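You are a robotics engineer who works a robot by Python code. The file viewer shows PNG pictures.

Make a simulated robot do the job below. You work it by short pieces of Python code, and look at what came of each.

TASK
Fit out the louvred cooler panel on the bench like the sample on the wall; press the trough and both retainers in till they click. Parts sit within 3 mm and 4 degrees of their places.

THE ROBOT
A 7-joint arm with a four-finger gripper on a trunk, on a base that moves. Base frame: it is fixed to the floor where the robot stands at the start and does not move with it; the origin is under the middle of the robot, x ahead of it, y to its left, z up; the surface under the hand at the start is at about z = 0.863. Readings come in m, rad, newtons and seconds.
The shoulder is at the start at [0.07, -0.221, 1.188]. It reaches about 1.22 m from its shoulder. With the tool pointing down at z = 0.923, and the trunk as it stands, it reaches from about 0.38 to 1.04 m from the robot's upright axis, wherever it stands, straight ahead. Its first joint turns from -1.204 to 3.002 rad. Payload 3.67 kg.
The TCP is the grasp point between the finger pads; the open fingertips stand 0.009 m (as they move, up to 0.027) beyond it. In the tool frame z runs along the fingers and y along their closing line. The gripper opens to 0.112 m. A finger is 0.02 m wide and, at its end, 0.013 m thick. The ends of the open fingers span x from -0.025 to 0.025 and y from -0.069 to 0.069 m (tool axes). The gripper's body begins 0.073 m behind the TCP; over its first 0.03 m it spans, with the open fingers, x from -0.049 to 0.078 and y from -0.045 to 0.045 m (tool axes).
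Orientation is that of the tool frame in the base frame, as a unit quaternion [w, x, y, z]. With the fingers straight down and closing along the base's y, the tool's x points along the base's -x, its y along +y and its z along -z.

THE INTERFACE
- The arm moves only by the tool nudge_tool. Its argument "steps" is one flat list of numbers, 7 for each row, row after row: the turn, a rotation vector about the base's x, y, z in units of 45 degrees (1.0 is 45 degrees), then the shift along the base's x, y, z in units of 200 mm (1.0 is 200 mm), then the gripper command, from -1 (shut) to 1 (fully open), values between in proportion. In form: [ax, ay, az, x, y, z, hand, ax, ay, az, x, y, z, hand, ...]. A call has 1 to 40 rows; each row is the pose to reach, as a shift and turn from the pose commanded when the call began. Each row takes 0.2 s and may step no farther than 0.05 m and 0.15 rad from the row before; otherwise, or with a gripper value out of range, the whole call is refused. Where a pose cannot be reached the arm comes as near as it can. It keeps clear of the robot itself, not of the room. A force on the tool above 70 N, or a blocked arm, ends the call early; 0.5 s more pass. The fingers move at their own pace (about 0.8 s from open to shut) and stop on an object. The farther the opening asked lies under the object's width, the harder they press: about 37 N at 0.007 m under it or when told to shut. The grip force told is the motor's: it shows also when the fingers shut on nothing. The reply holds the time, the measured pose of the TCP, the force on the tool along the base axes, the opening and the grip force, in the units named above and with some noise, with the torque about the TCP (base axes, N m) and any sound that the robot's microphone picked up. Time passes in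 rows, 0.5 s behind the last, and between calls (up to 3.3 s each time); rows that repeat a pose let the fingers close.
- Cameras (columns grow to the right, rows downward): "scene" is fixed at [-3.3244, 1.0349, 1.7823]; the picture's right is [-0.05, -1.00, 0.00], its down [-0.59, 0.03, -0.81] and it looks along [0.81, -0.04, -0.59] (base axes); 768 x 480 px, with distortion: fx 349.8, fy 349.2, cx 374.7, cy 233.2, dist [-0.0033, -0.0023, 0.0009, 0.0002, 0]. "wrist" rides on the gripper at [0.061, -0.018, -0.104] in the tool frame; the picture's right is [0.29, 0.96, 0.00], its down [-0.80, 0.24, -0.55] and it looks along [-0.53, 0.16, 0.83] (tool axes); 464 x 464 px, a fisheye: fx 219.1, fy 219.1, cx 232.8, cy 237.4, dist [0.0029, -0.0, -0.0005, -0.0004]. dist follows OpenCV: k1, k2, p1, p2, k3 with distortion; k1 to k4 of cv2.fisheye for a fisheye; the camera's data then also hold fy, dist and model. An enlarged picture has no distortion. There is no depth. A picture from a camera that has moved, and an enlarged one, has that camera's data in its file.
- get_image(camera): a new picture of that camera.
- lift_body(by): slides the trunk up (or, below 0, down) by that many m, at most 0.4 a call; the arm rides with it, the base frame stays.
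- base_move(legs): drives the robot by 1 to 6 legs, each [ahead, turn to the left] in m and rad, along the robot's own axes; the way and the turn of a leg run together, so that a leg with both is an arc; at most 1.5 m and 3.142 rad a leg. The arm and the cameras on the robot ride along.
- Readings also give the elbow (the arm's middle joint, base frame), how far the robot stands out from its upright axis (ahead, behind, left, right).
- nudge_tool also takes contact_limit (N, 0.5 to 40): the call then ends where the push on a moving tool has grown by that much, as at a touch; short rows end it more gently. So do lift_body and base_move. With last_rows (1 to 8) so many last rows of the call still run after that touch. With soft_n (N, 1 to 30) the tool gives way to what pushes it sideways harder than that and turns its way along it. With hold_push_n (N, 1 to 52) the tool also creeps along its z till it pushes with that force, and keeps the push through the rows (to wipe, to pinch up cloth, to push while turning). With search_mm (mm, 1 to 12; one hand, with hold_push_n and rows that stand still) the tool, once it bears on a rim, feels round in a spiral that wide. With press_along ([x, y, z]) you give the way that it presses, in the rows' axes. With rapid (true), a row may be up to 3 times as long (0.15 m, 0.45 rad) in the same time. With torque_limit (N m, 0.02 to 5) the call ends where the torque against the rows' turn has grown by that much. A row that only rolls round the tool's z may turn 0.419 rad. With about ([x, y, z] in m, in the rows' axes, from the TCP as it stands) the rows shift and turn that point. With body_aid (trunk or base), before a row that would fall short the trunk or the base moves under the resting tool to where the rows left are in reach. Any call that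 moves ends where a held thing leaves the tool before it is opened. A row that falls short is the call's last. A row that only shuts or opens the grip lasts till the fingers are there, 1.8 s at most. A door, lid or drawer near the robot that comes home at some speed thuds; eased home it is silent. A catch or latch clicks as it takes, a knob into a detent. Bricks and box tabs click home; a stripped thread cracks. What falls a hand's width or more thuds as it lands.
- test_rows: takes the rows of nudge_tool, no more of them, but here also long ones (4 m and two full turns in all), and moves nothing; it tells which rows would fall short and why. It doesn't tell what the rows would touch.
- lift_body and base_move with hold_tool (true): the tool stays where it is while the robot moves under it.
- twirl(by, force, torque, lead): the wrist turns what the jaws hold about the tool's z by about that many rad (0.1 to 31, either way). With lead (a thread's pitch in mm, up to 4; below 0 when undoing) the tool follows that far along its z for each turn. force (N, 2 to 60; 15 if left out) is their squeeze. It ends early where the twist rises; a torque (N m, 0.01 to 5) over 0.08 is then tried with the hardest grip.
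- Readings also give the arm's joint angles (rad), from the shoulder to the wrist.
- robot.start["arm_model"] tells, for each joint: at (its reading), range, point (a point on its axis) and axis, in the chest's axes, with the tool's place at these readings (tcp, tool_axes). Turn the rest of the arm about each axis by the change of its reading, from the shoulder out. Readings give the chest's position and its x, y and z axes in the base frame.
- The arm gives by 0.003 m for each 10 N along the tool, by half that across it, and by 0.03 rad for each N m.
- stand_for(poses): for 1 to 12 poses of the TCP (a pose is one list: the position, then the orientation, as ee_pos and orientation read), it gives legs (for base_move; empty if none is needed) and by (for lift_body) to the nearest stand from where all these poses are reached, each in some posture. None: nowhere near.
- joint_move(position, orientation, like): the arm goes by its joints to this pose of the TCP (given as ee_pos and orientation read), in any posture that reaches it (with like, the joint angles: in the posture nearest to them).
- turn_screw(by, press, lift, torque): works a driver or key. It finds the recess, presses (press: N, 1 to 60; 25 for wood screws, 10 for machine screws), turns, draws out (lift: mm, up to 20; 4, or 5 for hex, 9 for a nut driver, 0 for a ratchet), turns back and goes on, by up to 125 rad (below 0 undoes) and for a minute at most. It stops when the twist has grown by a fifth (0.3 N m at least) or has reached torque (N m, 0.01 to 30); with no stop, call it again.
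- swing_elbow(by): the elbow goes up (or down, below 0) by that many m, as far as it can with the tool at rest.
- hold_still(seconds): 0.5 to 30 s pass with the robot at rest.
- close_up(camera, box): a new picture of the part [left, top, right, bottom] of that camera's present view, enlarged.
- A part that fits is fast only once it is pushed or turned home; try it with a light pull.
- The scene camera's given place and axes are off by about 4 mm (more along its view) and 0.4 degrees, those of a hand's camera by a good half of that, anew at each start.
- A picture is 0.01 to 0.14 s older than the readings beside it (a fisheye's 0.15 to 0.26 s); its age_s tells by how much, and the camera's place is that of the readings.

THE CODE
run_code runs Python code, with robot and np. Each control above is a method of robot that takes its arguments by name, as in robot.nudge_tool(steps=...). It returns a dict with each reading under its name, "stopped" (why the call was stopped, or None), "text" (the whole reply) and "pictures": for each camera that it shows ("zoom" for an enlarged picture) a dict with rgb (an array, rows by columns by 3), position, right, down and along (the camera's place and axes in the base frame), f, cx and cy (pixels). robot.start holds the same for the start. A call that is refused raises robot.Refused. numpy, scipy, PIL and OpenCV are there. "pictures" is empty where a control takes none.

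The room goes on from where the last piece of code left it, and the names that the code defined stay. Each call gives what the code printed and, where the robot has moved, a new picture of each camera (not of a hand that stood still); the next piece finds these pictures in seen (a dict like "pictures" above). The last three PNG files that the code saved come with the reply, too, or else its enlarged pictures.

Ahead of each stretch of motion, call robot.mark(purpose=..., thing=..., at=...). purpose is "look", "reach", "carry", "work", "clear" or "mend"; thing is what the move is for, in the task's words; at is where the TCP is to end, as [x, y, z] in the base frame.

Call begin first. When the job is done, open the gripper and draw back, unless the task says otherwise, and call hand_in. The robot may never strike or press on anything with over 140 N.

Request:
begin()

```text
The code runs in /workdir/runs/start0.
time_s: 0.0
ee_pos: [0.719, 0.1475, 1.11]
orientation: [0.002, 0.001, 1.0, 0.0]
force: [0.4, 0.3, -0.9]
torque: [0.01, -0.04, -0.05]
gripper_width: 0.1121
grasp_force: 0.1
joint angles: [2.491, -0.152, 0.593, 1.569, -0.297, -0.963, 0.738]
elbow: [0.4048, -0.1233, 1.5784]
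trunk travel left (down, up): [-0.636, 0.204]
robot x, y, heading: [-0.0049, -0.0012, 0.002]
stands out: [0.787, 0.28, 0.3, 0.3]
chest position: [0.0008, -0.0004, 1.1872]
chest axes: [[1.0, 0.0, -0.0002], [0.0, 1.0, 0.0001], [0.0002, -0.0001, 1.0]]
at 0 s; pictures: scene, wrist
```

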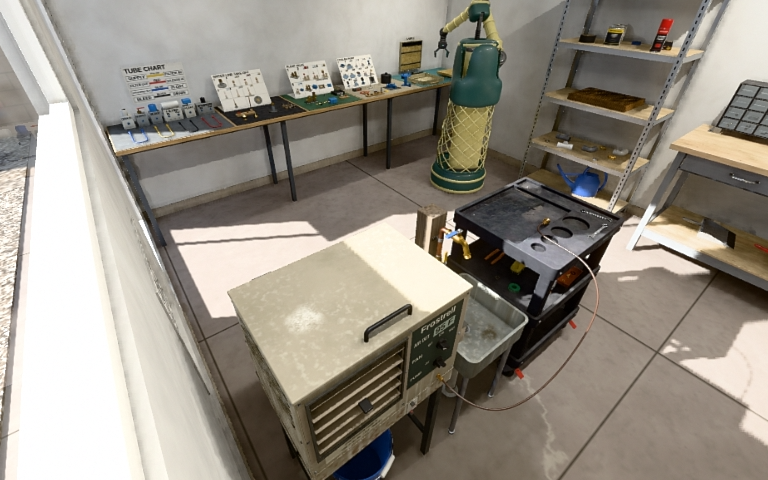

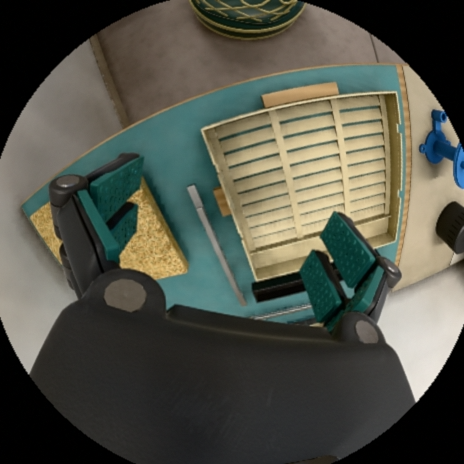

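```python
import json
from PIL import Image
print({k:(v if k not in('pictures',) else None) for k,v in robot.start.items()})
for k,p in robot.start['pictures'].items():
    print(k,{a:b for a,b in p.items() if a!='rgb'})
r=robot.close_up(camera='scene',box=[380,20,480,100])
print(r['text'])
Image.fromarray(r['pictures']['zoom']['rgb']).save('z1.png')
r=robot.get_image(camera='wrist')
Image.fromarray(r['pictures']['wrist']['rgb']).resize((1160,1160),Image.LANCZOS).save('w.png')
```

```text
{'stopped': None, 'text': 'time_s: 0.0\nee_pos: [0.719, 0.1475, 1.11]\norientation: [0.002, 0.001, 1.0, 0.0]\nforce: [0.4, 0.3, -0.9]\ntorque: [0.01, -0.04, -0.05]\ngripper_width: 0.1121\ngrasp_force: 0.1\njoint angles: [2.491, -0.152, 0.593, 1.569, -0.297, -0.963, 0.738]\nelbow: [0.4048, -0.1233, 1.5784]\ntrunk travel left (down, up): [-0.636, 0.204]\nrobot x, y, heading: [-0.0049, -0.0012, 0.002]\nstands out: [0.787, 0.28, 0.3, 0.3]\nchest position: [0.0008, -0.0004, 1.1872]\nchest axes: [[1.0, 0.0, -0.0002], [0.0, 1.0, 0.0001], [0.0002, -0.0001, 1.0]]', 'time_s': 0.0, 'ee_pos': [0.719, 0.1475, 1.11], 'orientation': [0.002, 0.001, 1.0, 0.0], 'force': [0.4, 0.3, -0.9], 'torque': [0.01, -0.04, -0.05], 'gripper_width': 0.1121, 'grasp_force': 0.1, 'joint angles': [2.491, -0.152, 0.593, 1.569, -0.297, -0.963, 0.738], 'elbow': [0.4048, -0.1233, 1.5784], 'trunk travel left (down, up)': [-0.636, 0.204], 'robot x, y, heading': [-0.0049, -0.0012, 0.002], 'stands out': [0.787, 0.28, 0.3, 0.3], 'chest position': [0.0008, -0.0004, 1.1872], 'chest axes': [[1.0, 0.0, -0.0002], [0.0, 1.0, 0.0001], [0.0002, -0.0001, 1.0]], 'pictures': None, 'arm_model': {'at': [2.49006, -0.15184, 0.59289, 1.56975, -0.29688, -0.96377, 0.73758], 'range': [[-1.15192, 2.96706], [-0.40143, 2.56563], [-2.56563, 2.56563], [0.03491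, 2.51327], [-2.86234, 2.86234], [-2.00713, 2.00713], [-3.00197, 3.00197]], 'point': [[0.0698, -0.1361, 0.0001], [0.0698, -0.2214, 0.0001], [0.1633, -0.1978, 0.1227], [0.4037, -0.1225, 0.388], [0.5191, -0.0321, 0.3293], [0.7178, 0.1482, 0.1435], [0.718, 0.1482, 0.0885]], 'axis': [[0.0, -1.0, 0.0001], [0.7952, -0.0001, -0.6063], [0.5993, 0.1513, 0.7861], [-0.5204, 0.8198, 0.2389], [0.6089, 0.5524, -0.5693], [0.6728, -0.7399, 0.0017], [0.0022, -0.0003, -1.0]], 'slides': [False, False, False, False, False, False, False], 'tcp': [0.7183, 0.1481, -0.078], 'tool_axes': [[-1.0, -0.0003, -0.0022], [-0.0003, 1.0, -0.0003], [0.0022, -0.0003, -1.0]]}}
scene {'position': array([-3.3244,  1.0349,  1.7823]), 'right': array([-0.0458, -0.9989,  0.    ]), 'down': array([-0.5879,  0.027 , -0.8085]), 'along': array([ 0.8076, -0.0371, -0.5885]), 'f': 349.8, 'cx': 374.7, 'cy': 233.2, 'fy': 349.2, 'dist': array([-0.0033, -0.0023,  0.0009,  0.0002,  0.    ]), 'model': 'radial', 'age_s': 0.019}
wrist {'position': array([0.658 , 0.1298, 1.2121]), 'right': array([-2.893e-01,  9.572e-01,  9.000e-04]), 'down': array([0.7964, 0.2403, 0.555 ]), 'along': array([ 0.531 ,  0.1613, -0.8318]), 'f': 219.1, 'cx': 232.8, 'cy': 237.4, 'fy': 219.1, 'dist': array([ 0.0029, -0.    , -0.0005, -0.0004]), 'model': 'fisheye', 'age_s': 0.222}
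5.95 times; it has an f, cx and cy of its own
at 0 s; pictures: z1.png, w.png
```

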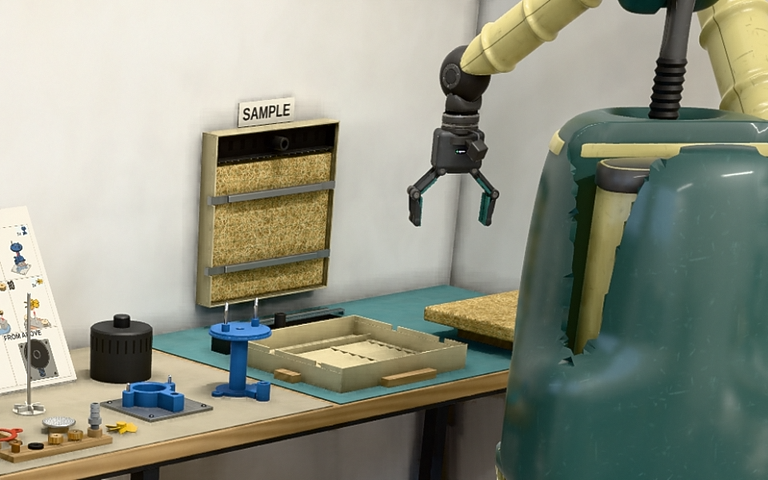

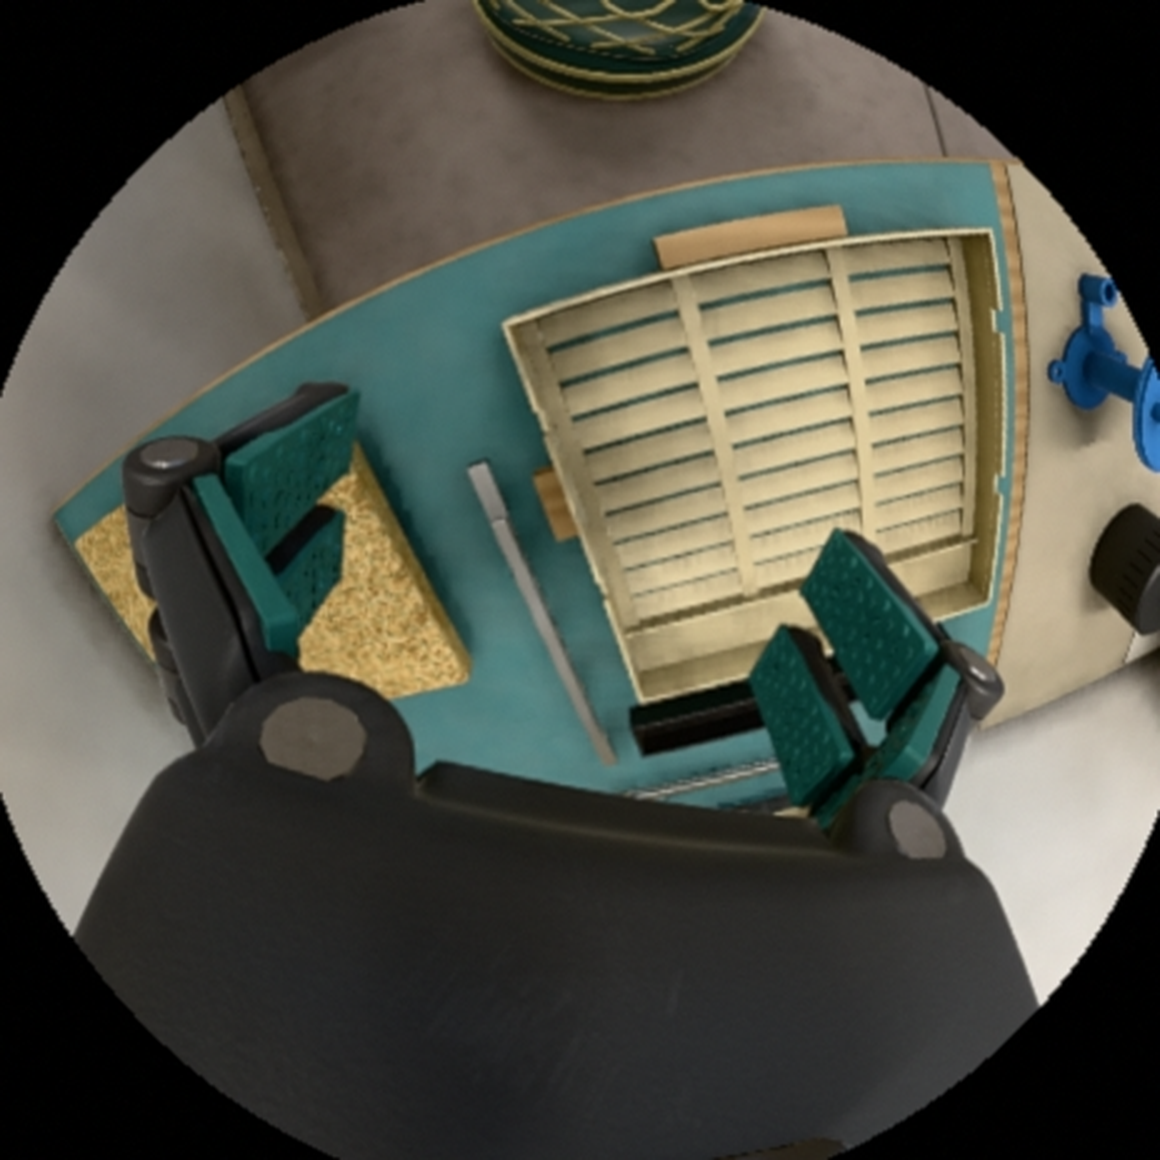

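```python
def zoom(cam,box,name,scale=1):
    r=robot.close_up(camera=cam,box=box)
    p=r['pictures']['zoom']
    im=Image.fromarray(p['rgb'])
    if scale!=1: im=im.resize((int(im.width*scale),int(im.height*scale)),Image.LANCZOS)
    im.save(name)
    print(r['text'],p['rgb'].shape,{a:b for a,b in p.items() if a!='rgb'})
    return p
zs=zoom('scene',[390,34,438,78],'z1.png',1.8)
zb=zoom('scene',[395,62,455,90],'z2.png',1.8)
```

```text
10.82 times; it has an f, cx and cy of its own (480, 768, 3) {'position': array([-3.3244,  1.0349,  1.7823]), 'right': array([-0.0458, -0.9989,  0.    ]), 'down': array([-0.5879,  0.027 , -0.8085]), 'along': array([ 0.8076, -0.0371, -0.5885]), 'f': 3785.3, 'cx': -42.4, 'cy': 2165.3, 'age_s': 0.019}
12.78 times; it has an f, cx and cy of its own (480, 768, 3) {'position': array([-3.3244,  1.0349,  1.7823]), 'right': array([-0.0458, -0.9989,  0.    ]), 'down': array([-0.5879,  0.027 , -0.8085]), 'along': array([ 0.8076, -0.0371, -0.5885]), 'f': 4468.8, 'cx': -260.0, 'cy': 2255.7, 'age_s': 0.019}
at 0 s; pictures: z1.png, z2.png
```

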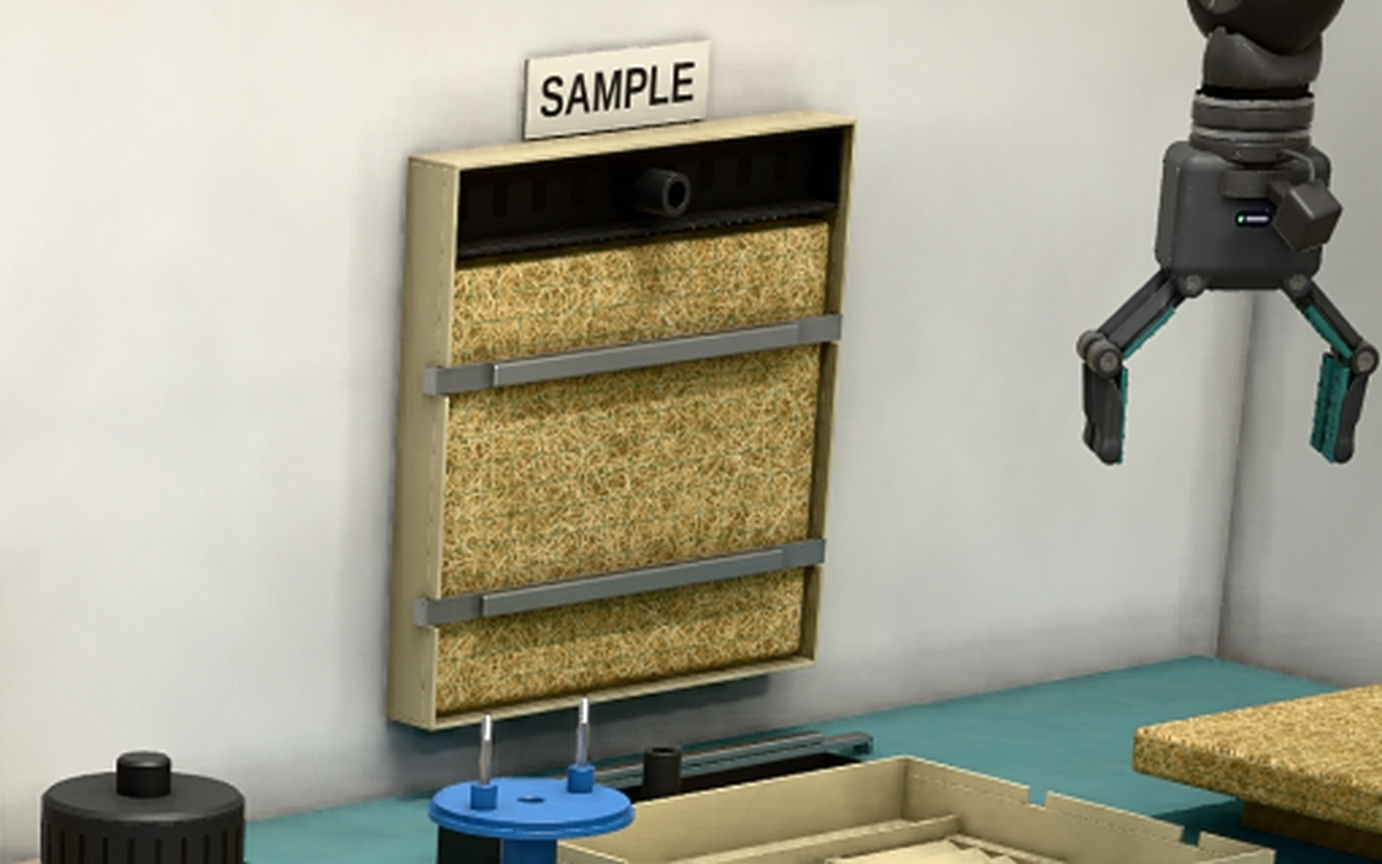

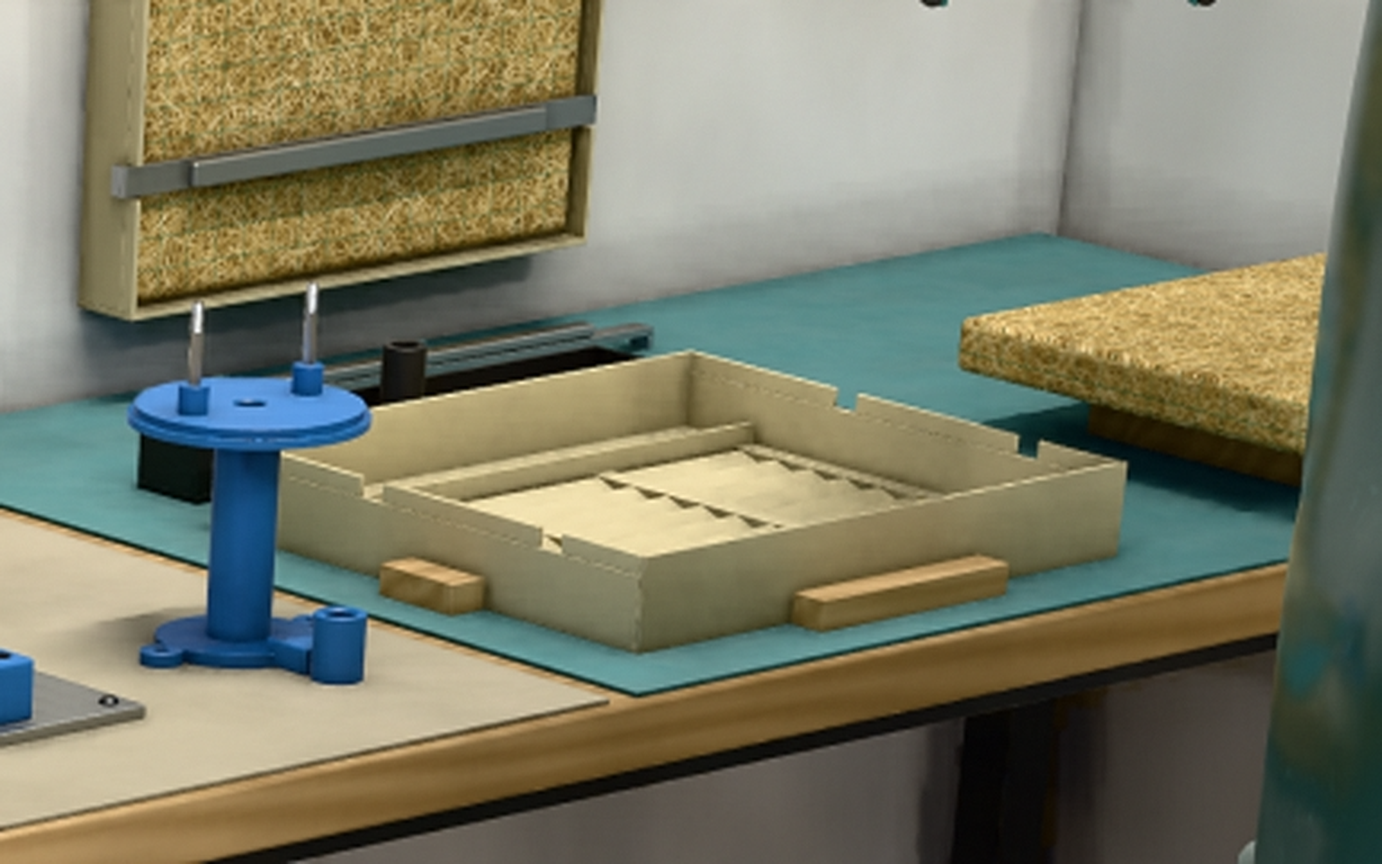

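```python
w1=zoom('wrist',[185,75,415,305],'z1.png',2.2)
w2=zoom('wrist',[20,150,260,330],'z2.png',2.2)
w3=zoom('wrist',[230,240,350,340],'z3.png',2.2)
```

```text
1.19 times; it has an f, cx and cy of its own (464, 464, 3) {'position': array([0.658 , 0.1298, 1.2121]), 'right': array([-2.893e-01,  9.572e-01,  9.000e-04]), 'down': array([0.7964, 0.2403, 0.555 ]), 'along': array([ 0.531 ,  0.1613, -0.8318]), 'f': 259.9, 'cx': 71.1, 'cy': 351.5, 'age_s': 0.222}
1.20 times; it has an f, cx and cy of its own (464, 464, 3) {'position': array([0.658 , 0.1298, 1.2121]), 'right': array([-2.893e-01,  9.572e-01,  9.000e-04]), 'down': array([0.7964, 0.2403, 0.555 ]), 'along': array([ 0.531 ,  0.1613, -0.8318]), 'f': 264.0, 'cx': 428.8, 'cy': 225.5, 'age_s': 0.222}
3.21 times; it has an f, cx and cy of its own (464, 464, 3) {'position': array([0.658 , 0.1298, 1.2121]), 'right': array([-2.893e-01,  9.572e-01,  9.000e-04]), 'down': array([0.7964, 0.2403, 0.555 ]), 'along': array([ 0.531 ,  0.1613, -0.8318]), 'f': 703.2, 'cx': 9.4, 'cy': 28.6, 'age_s': 0.222}
at 0 s; pictures: z1.png, z2.png, z3.png
```

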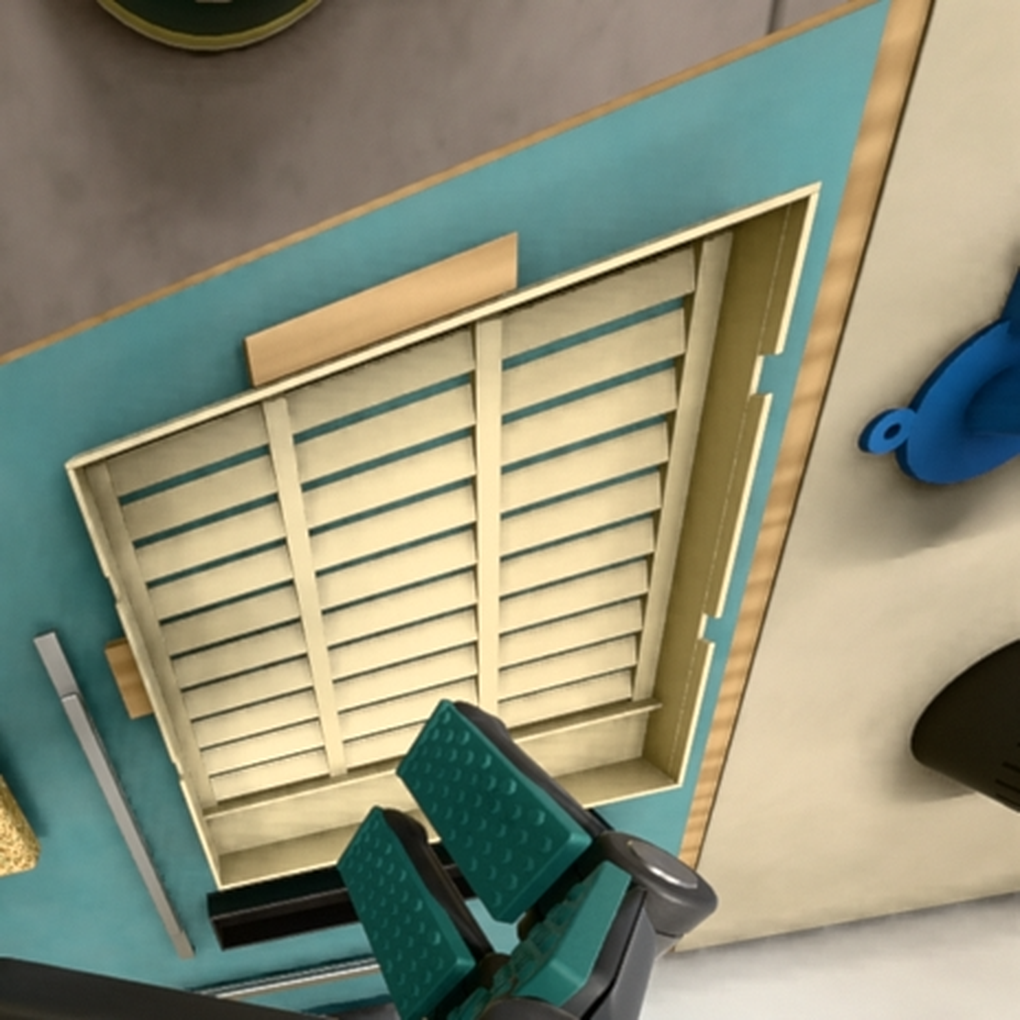

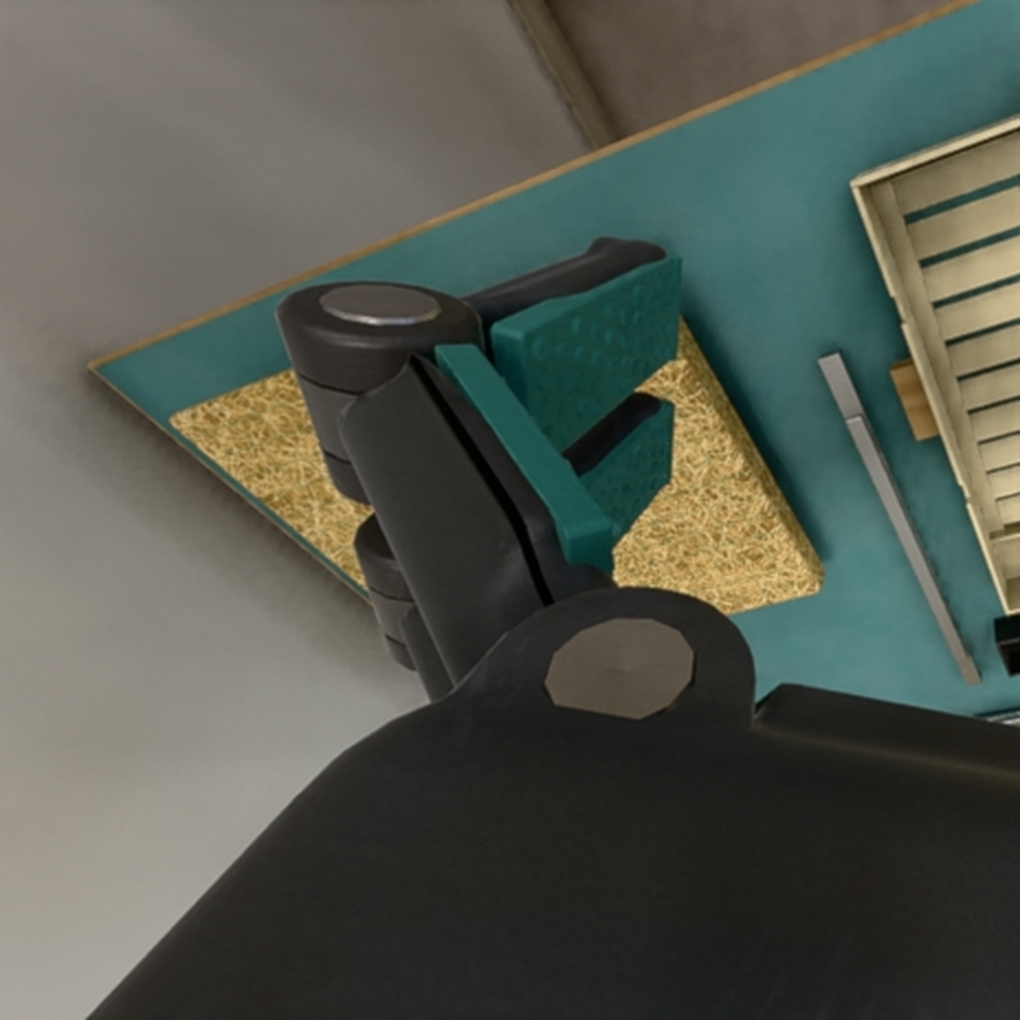

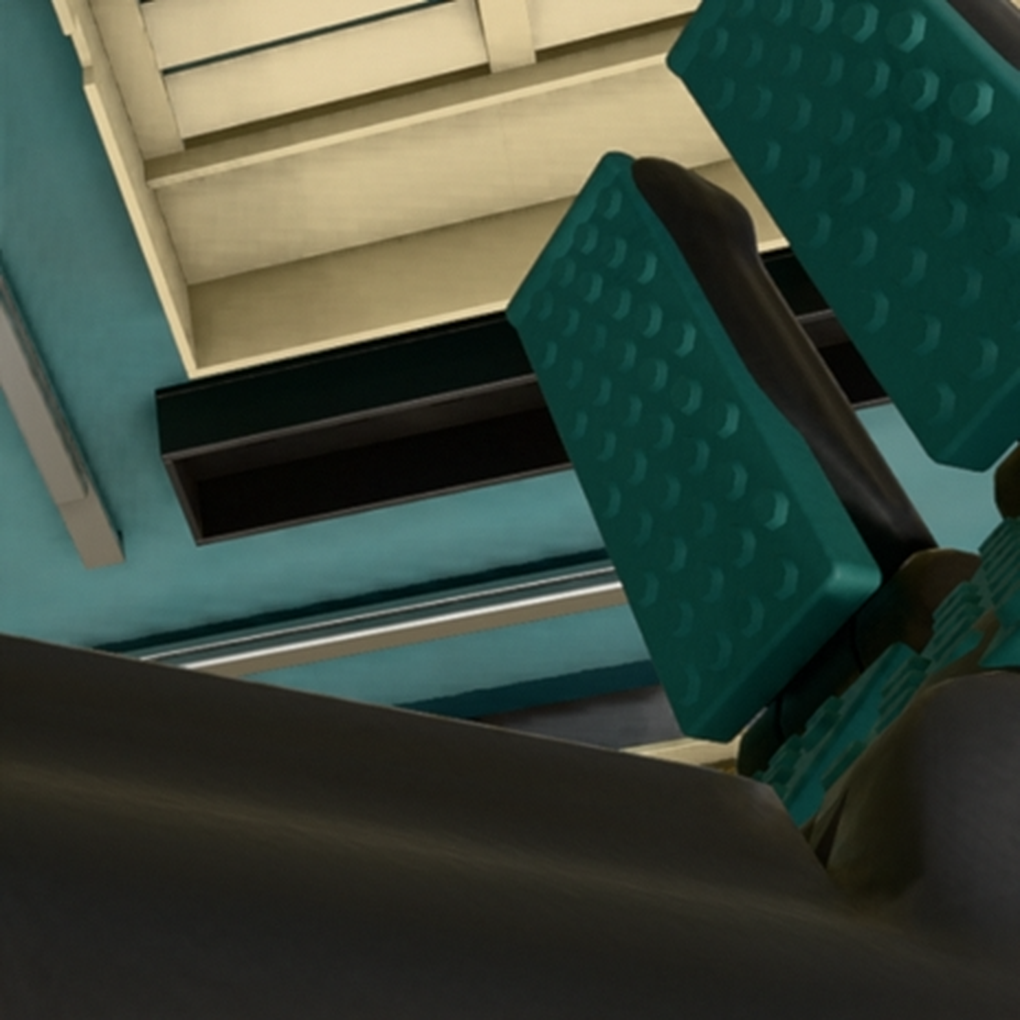

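```python
import cv2
from PIL import ImageDraw
from scipy.spatial.transform import Rotation as Rot
def camR(p): 
    R=np.stack([p['right'],p['down'],p['along']],1).astype(float)
    u,s,vt=np.linalg.svd(R); return u@vt
def ray(p,u,v):
    x=(u-p['cx'])/p['f']; y=(v-p['cy'])/p.get('fy',p['f'])
    if p.get('model')=='fisheye':
        td=np.hypot(x,y); th=td; k=p['dist']
        for i in range(10): th=td/(1+k[0]*th**2+k[1]*th**4+k[2]*th**6+k[3]*th**8)
        d=np.array([np.sin(th)*x/td,np.sin(th)*y/td,np.cos(th)])
    else: d=np.array([x,y,1.])
    d=camR(p)@d; return d/np.linalg.norm(d)
def onz(p,u,v,z):
    d=ray(p,u,v); o=np.array(p['position']); return o+d*(z-o[2])/d[2]
def onax(p,u,v,ax,val):
    d=ray(p,u,v); o=np.array(p['position']); return o+d*(val-o[ax])/d[ax]
def proj(p,P):
    P=np.asarray(P,float); c=(P-np.array(p['position']))@camR(p)
    if p.get('model')=='fisheye':
        r=np.hypot(c[...,0],c[...,1]); th=np.arctan2(r,c[...,2]); k=p['dist']
        td=th*(1+k[0]*th**2+k[1]*th**4+k[2]*th**6+k[3]*th**8)
        x=td*c[...,0]/np.maximum(r,1e-9); y=td*c[...,1]/np.maximum(r,1e-9)
    else:
        zz=np.where(c[...,2]>1e-6,c[...,2],1e-6)
        x=c[...,0]/zz; y=c[...,1]/zz
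    return np.stack([x*p['f']+p['cx'],y*p.get('fy',p['f'])+p['cy']],-1)
def tri(obs):
    A=np.zeros((3,3));b=np.zeros(3)
    for p,u,v in obs:
        d=ray(p,u,v);M=np.eye(3)-np.outer(d,d);A+=M;b+=M@np.array(p['position'])
    X=np.linalg.solve(A,b)
    return X,[np.linalg.norm(np.cross(X-np.array(p['position']),ray(p,u,v))) for p,u,v in obs]
def tiles(box,size=70,step=55,cam='wrist'):
    out=[]
    for y in np.arange(box[1],box[3]-size+step,step):
        for x in np.arange(box[0],box[2]-size+step,step):
            x=min(x,464-size);y=min(y,464-size)
            try:
                out.append(robot.close_up(camera=cam,box=[int(x),int(y),int(x+size),int(y+size)])['pictures']['zoom'])
            except Exception as e: print('tile',x,y,e)
    return out
def planeview(ps,P):
    out=np.zeros(P.shape[:2]+(3,),np.float32); best=np.full(P.shape[:2],-1.)
    for p in ps:
        uv=proj(p,P).astype(np.float32); h,w=p['rgb'].shape[:2]
        m=np.minimum(np.minimum(uv[...,0],w-1-uv[...,0]),np.minimum(uv[...,1],h-1-uv[...,1]))
        sel=(m>0)&(m>best)
        if not sel.any(): continue
        im=cv2.remap(p['rgb'],np.clip(uv[...,0],-10,5000),np.clip(uv[...,1],-10,5000),cv2.INTER_LINEAR)
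        out[sel]=im[sel];best[sel]=m[sel]
    return out.astype(np.uint8)
def ortho(ps,z,xr,yr,res=0.0005,name=None,grid=0.02,gamma=1.0):
    # picture up = +x, picture left = +y
    xs=np.arange(xr[1],xr[0],-res); ys=np.arange(yr[1],yr[0],-res)
    P=np.stack(list(np.meshgrid(xs,ys,indexing='ij'))+[np.full((len(xs),len(ys)),z)],-1)
    out=planeview(ps,P)
    o2=(255*(out/255.)**gamma).astype(np.uint8)
    im=Image.fromarray(o2); d=ImageDraw.Draw(im,'RGBA')
    if grid:
        for x in np.arange(np.ceil(xr[0]/grid)*grid,xr[1],grid):
            r=(xr[1]-x)/res; d.line([(0,r),(im.width,r)],fill=(255,0,0,70)); d.text((2,r-11),'%.3f'%x,fill=(255,255,0,255))
        for y in np.arange(np.ceil(yr[0]/grid)*grid,yr[1],grid):
            c=(yr[1]-y)/res; d.line([(c,0),(c,im.height)],fill=(255,0,0,70)); d.text((c+2,2),'%.3f'%y,fill=(255,255,0,255))
    if name: im.save(name)
    return out
import time
t=time.time()
T0=tiles([20,60,430,340])
print(len(T0),time.time()-t)
ortho(T0,0.863,(0.45,1.15),(-0.45,0.45),res=0.0006,name='o1.png',grid=0.05);
```

```text
40 31.485218286514282
at 0 s; pictures: o1.png
```

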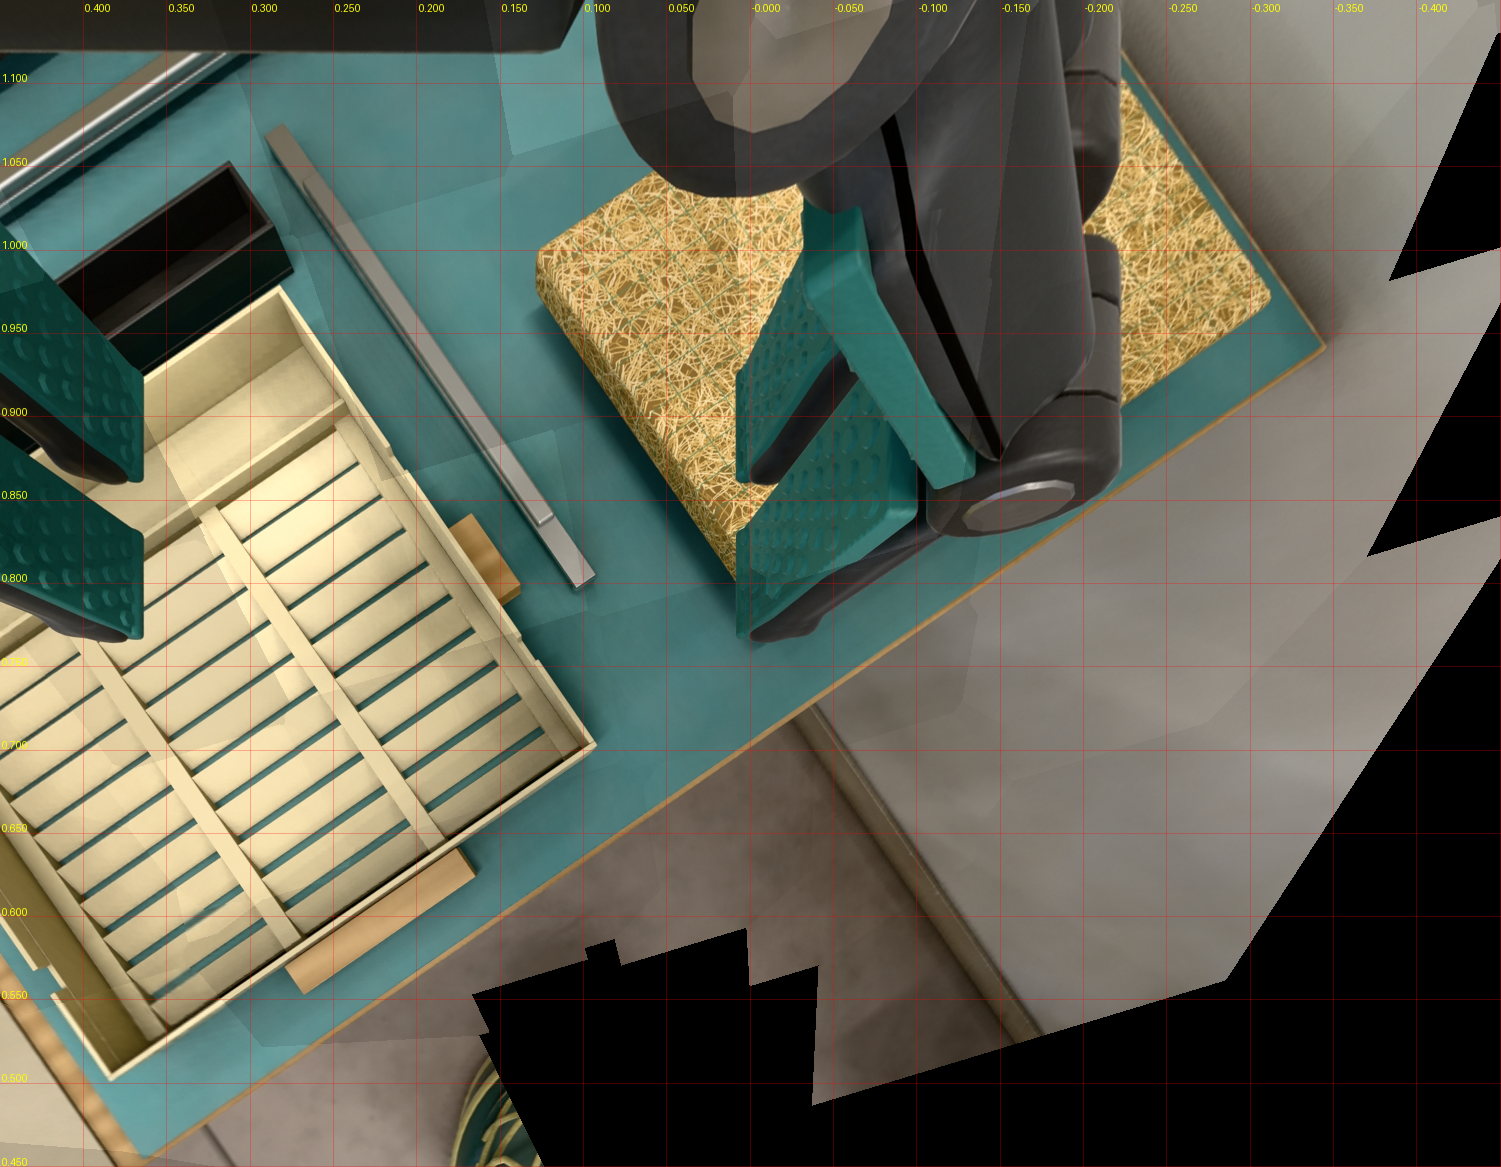

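```python
TH=np.radians(34.6)
def Rz(a): return np.array([[np.cos(a),-np.sin(a),0],[np.sin(a),np.cos(a),0],[0,0,1]])
RB=Rz(TH)
def W(P): return np.asarray(P,float)@RB.T
def B(P): return np.asarray(P,float)@RB
def orthoB(ps,z,xr,yr,res=0.0005,name=None,grid=0.02,gamma=1.0):
    xs=np.arange(xr[1],xr[0],-res); ys=np.arange(yr[1],yr[0],-res)
    P=W(np.stack(list(np.meshgrid(xs,ys,indexing='ij'))+[np.full((len(xs),len(ys)),z)],-1))
    out=planeview(ps,P)
    o2=(255*(out/255.)**gamma).astype(np.uint8)
    im=Image.fromarray(o2); d=ImageDraw.Draw(im,'RGBA')
    if grid:
        for x in np.arange(np.ceil(xr[0]/grid)*grid,xr[1],grid):
            r=(xr[1]-x)/res; d.line([(0,r),(im.width,r)],fill=(255,0,0,70)); d.text((2,r-11),'%.3f'%x,fill=(255,255,0,255))
        for y in np.arange(np.ceil(yr[0]/grid)*grid,yr[1],grid):
            c=(yr[1]-y)/res; d.line([(c,0),(c,im.height)],fill=(255,0,0,70)); d.text((c+2,2),'%.3f'%y,fill=(255,255,0,255))
    if name: im.save(name)
    return out
# triangulate rim corners
s=1.8
for nm,a,b in [('near-left',(640,558),(820,183)),('near-right',(1127,462),(66,464)),('far-right',(690,350),(218,890))]:
    X,e=tri([(zb,a[0]/s,a[1]/s),(w1,b[0]/2.2,b[1]/2.2)]); print(nm,X,B(X),e)
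X,e=tri([(zb,637/s,694/s),(w1,890/2.2,0/2.2)]); print('mat corner',X,B(X),e)
X,e=tri([(zb,965/s,320/s),(w2,818/2.2,592/2.2)]); print('pad corner top',X,B(X),e)
orthoB(T0,0.863,(0.55,1.25),(-0.9,0.15),res=0.0007,name='o1.png',grid=0.05);
```

```text
near-left [0.52676232 0.35106525 0.91780814] [ 0.63294744 -0.01014411  0.91780814] [np.float64(0.005507265879090325), np.float64(0.005507265879090306)]
near-right [0.695202   0.09899257 0.92328032] [ 0.62845836 -0.31328173  0.92328032] [np.float64(0.00019118319122019936), np.float64(0.00019118319122008145)]
far-right [0.92972532 0.26258492 0.92285656] [ 0.91439793 -0.31179551  0.92285656] [np.float64(0.006429593812627863), np.float64(0.006429593812627626)]
mat corner [0.46294979 0.3604468  0.87582286] [0.58574827 0.03381373 0.87582286] [np.float64(0.003704587759471866), np.float64(0.0037045877594719793)]
pad corner top [0.92659486 0.1303683  0.93916309] [ 0.83674275 -0.4188502   0.93916309] [np.float64(0.0028201540239134876), np.float64(0.0028201540239134702)]
at 0 s; pictures: o1.png
```

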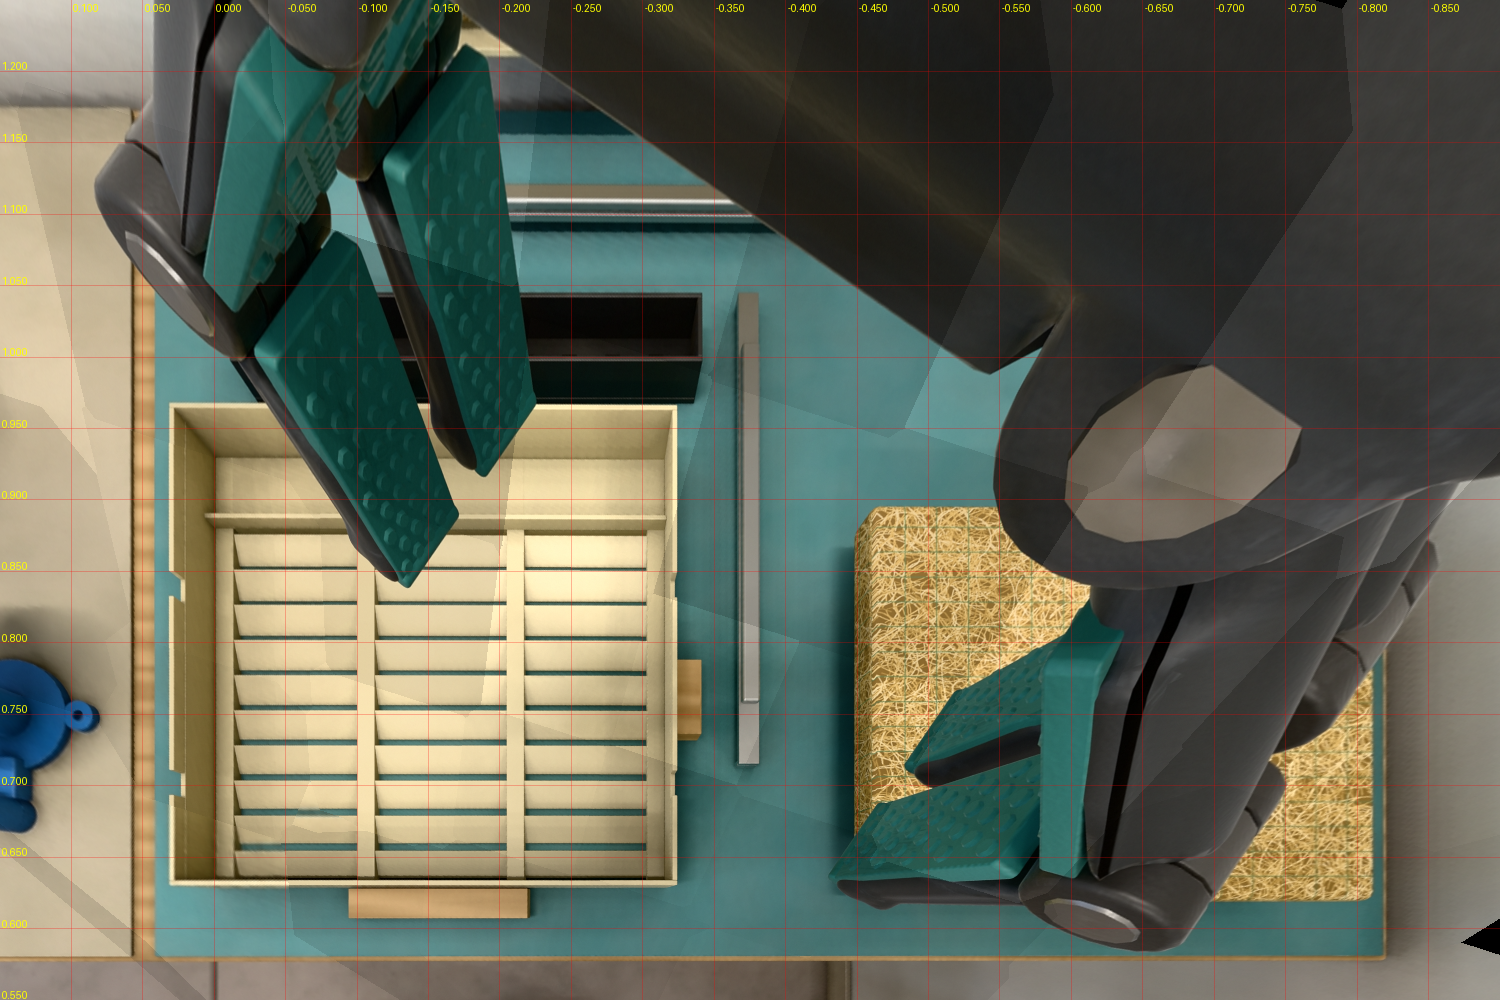

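```python
def wcam():
    return robot.get_image(camera='wrist')['pictures']['wrist']
def zoomat(Pb,size=60,cam=None):
    cam=cam or wcam()
    u,v=proj(cam,W(Pb))
    u=float(np.clip(u,size/2,464-size/2)); v=float(np.clip(v,size/2,464-size/2))
    return robot.close_up(camera='wrist',box=[u-size/2,v-size/2,u+size/2,v+size/2])['pictures']['zoom']
def sheet(ps,name,scale=1.5,cols=2,gamma=1.0):
    ims=[Image.fromarray((255*(p['rgb']/255.)**gamma).astype(np.uint8)) if isinstance(p,dict) else (p if isinstance(p,Image.Image) else Image.fromarray(p)) for p in ps]
    ims=[im.resize((int(im.width*scale),int(im.height*scale)),Image.LANCZOS) for im in ims]
    w=max(i.width for i in ims);h=max(i.height for i in ims);rows=(len(ims)+cols-1)//cols
    S=Image.new('RGB',(w*cols,h*rows))
    for i,im in enumerate(ims): S.paste(im,((i%cols)*w,(i//cols)*h))
    S.save(name)
c0=wcam()
A=[zoomat(P,40,c0) for P in [(0.735,-0.373,0.863),(1.02,-0.36,0.863),(0.70,0.025,0.863),(0.70,-0.32,0.863)]]
print([a['f'] for a in A])
sheet(A,'z1.png')
def szoom(box,n=4):
    ps=[robot.close_up(camera='scene',box=box)['pictures']['zoom'] for i in range(n)]
    p=dict(ps[0]); p['rgb']=np.mean([q['rgb'] for q in ps],0).round().astype(np.uint8); return p
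s1=szoom([397,37,429,57]); sheet([s1],'z2.png',1.8,1,0.5)
s2=szoom([397,62,429,82]); sheet([s2],'z3.png',1.8,1,0.7)
```

```text
[1730.9, 1730.9, 878.0, 1730.9]
at 0 s; pictures: z1.png, z2.png, z3.png
```

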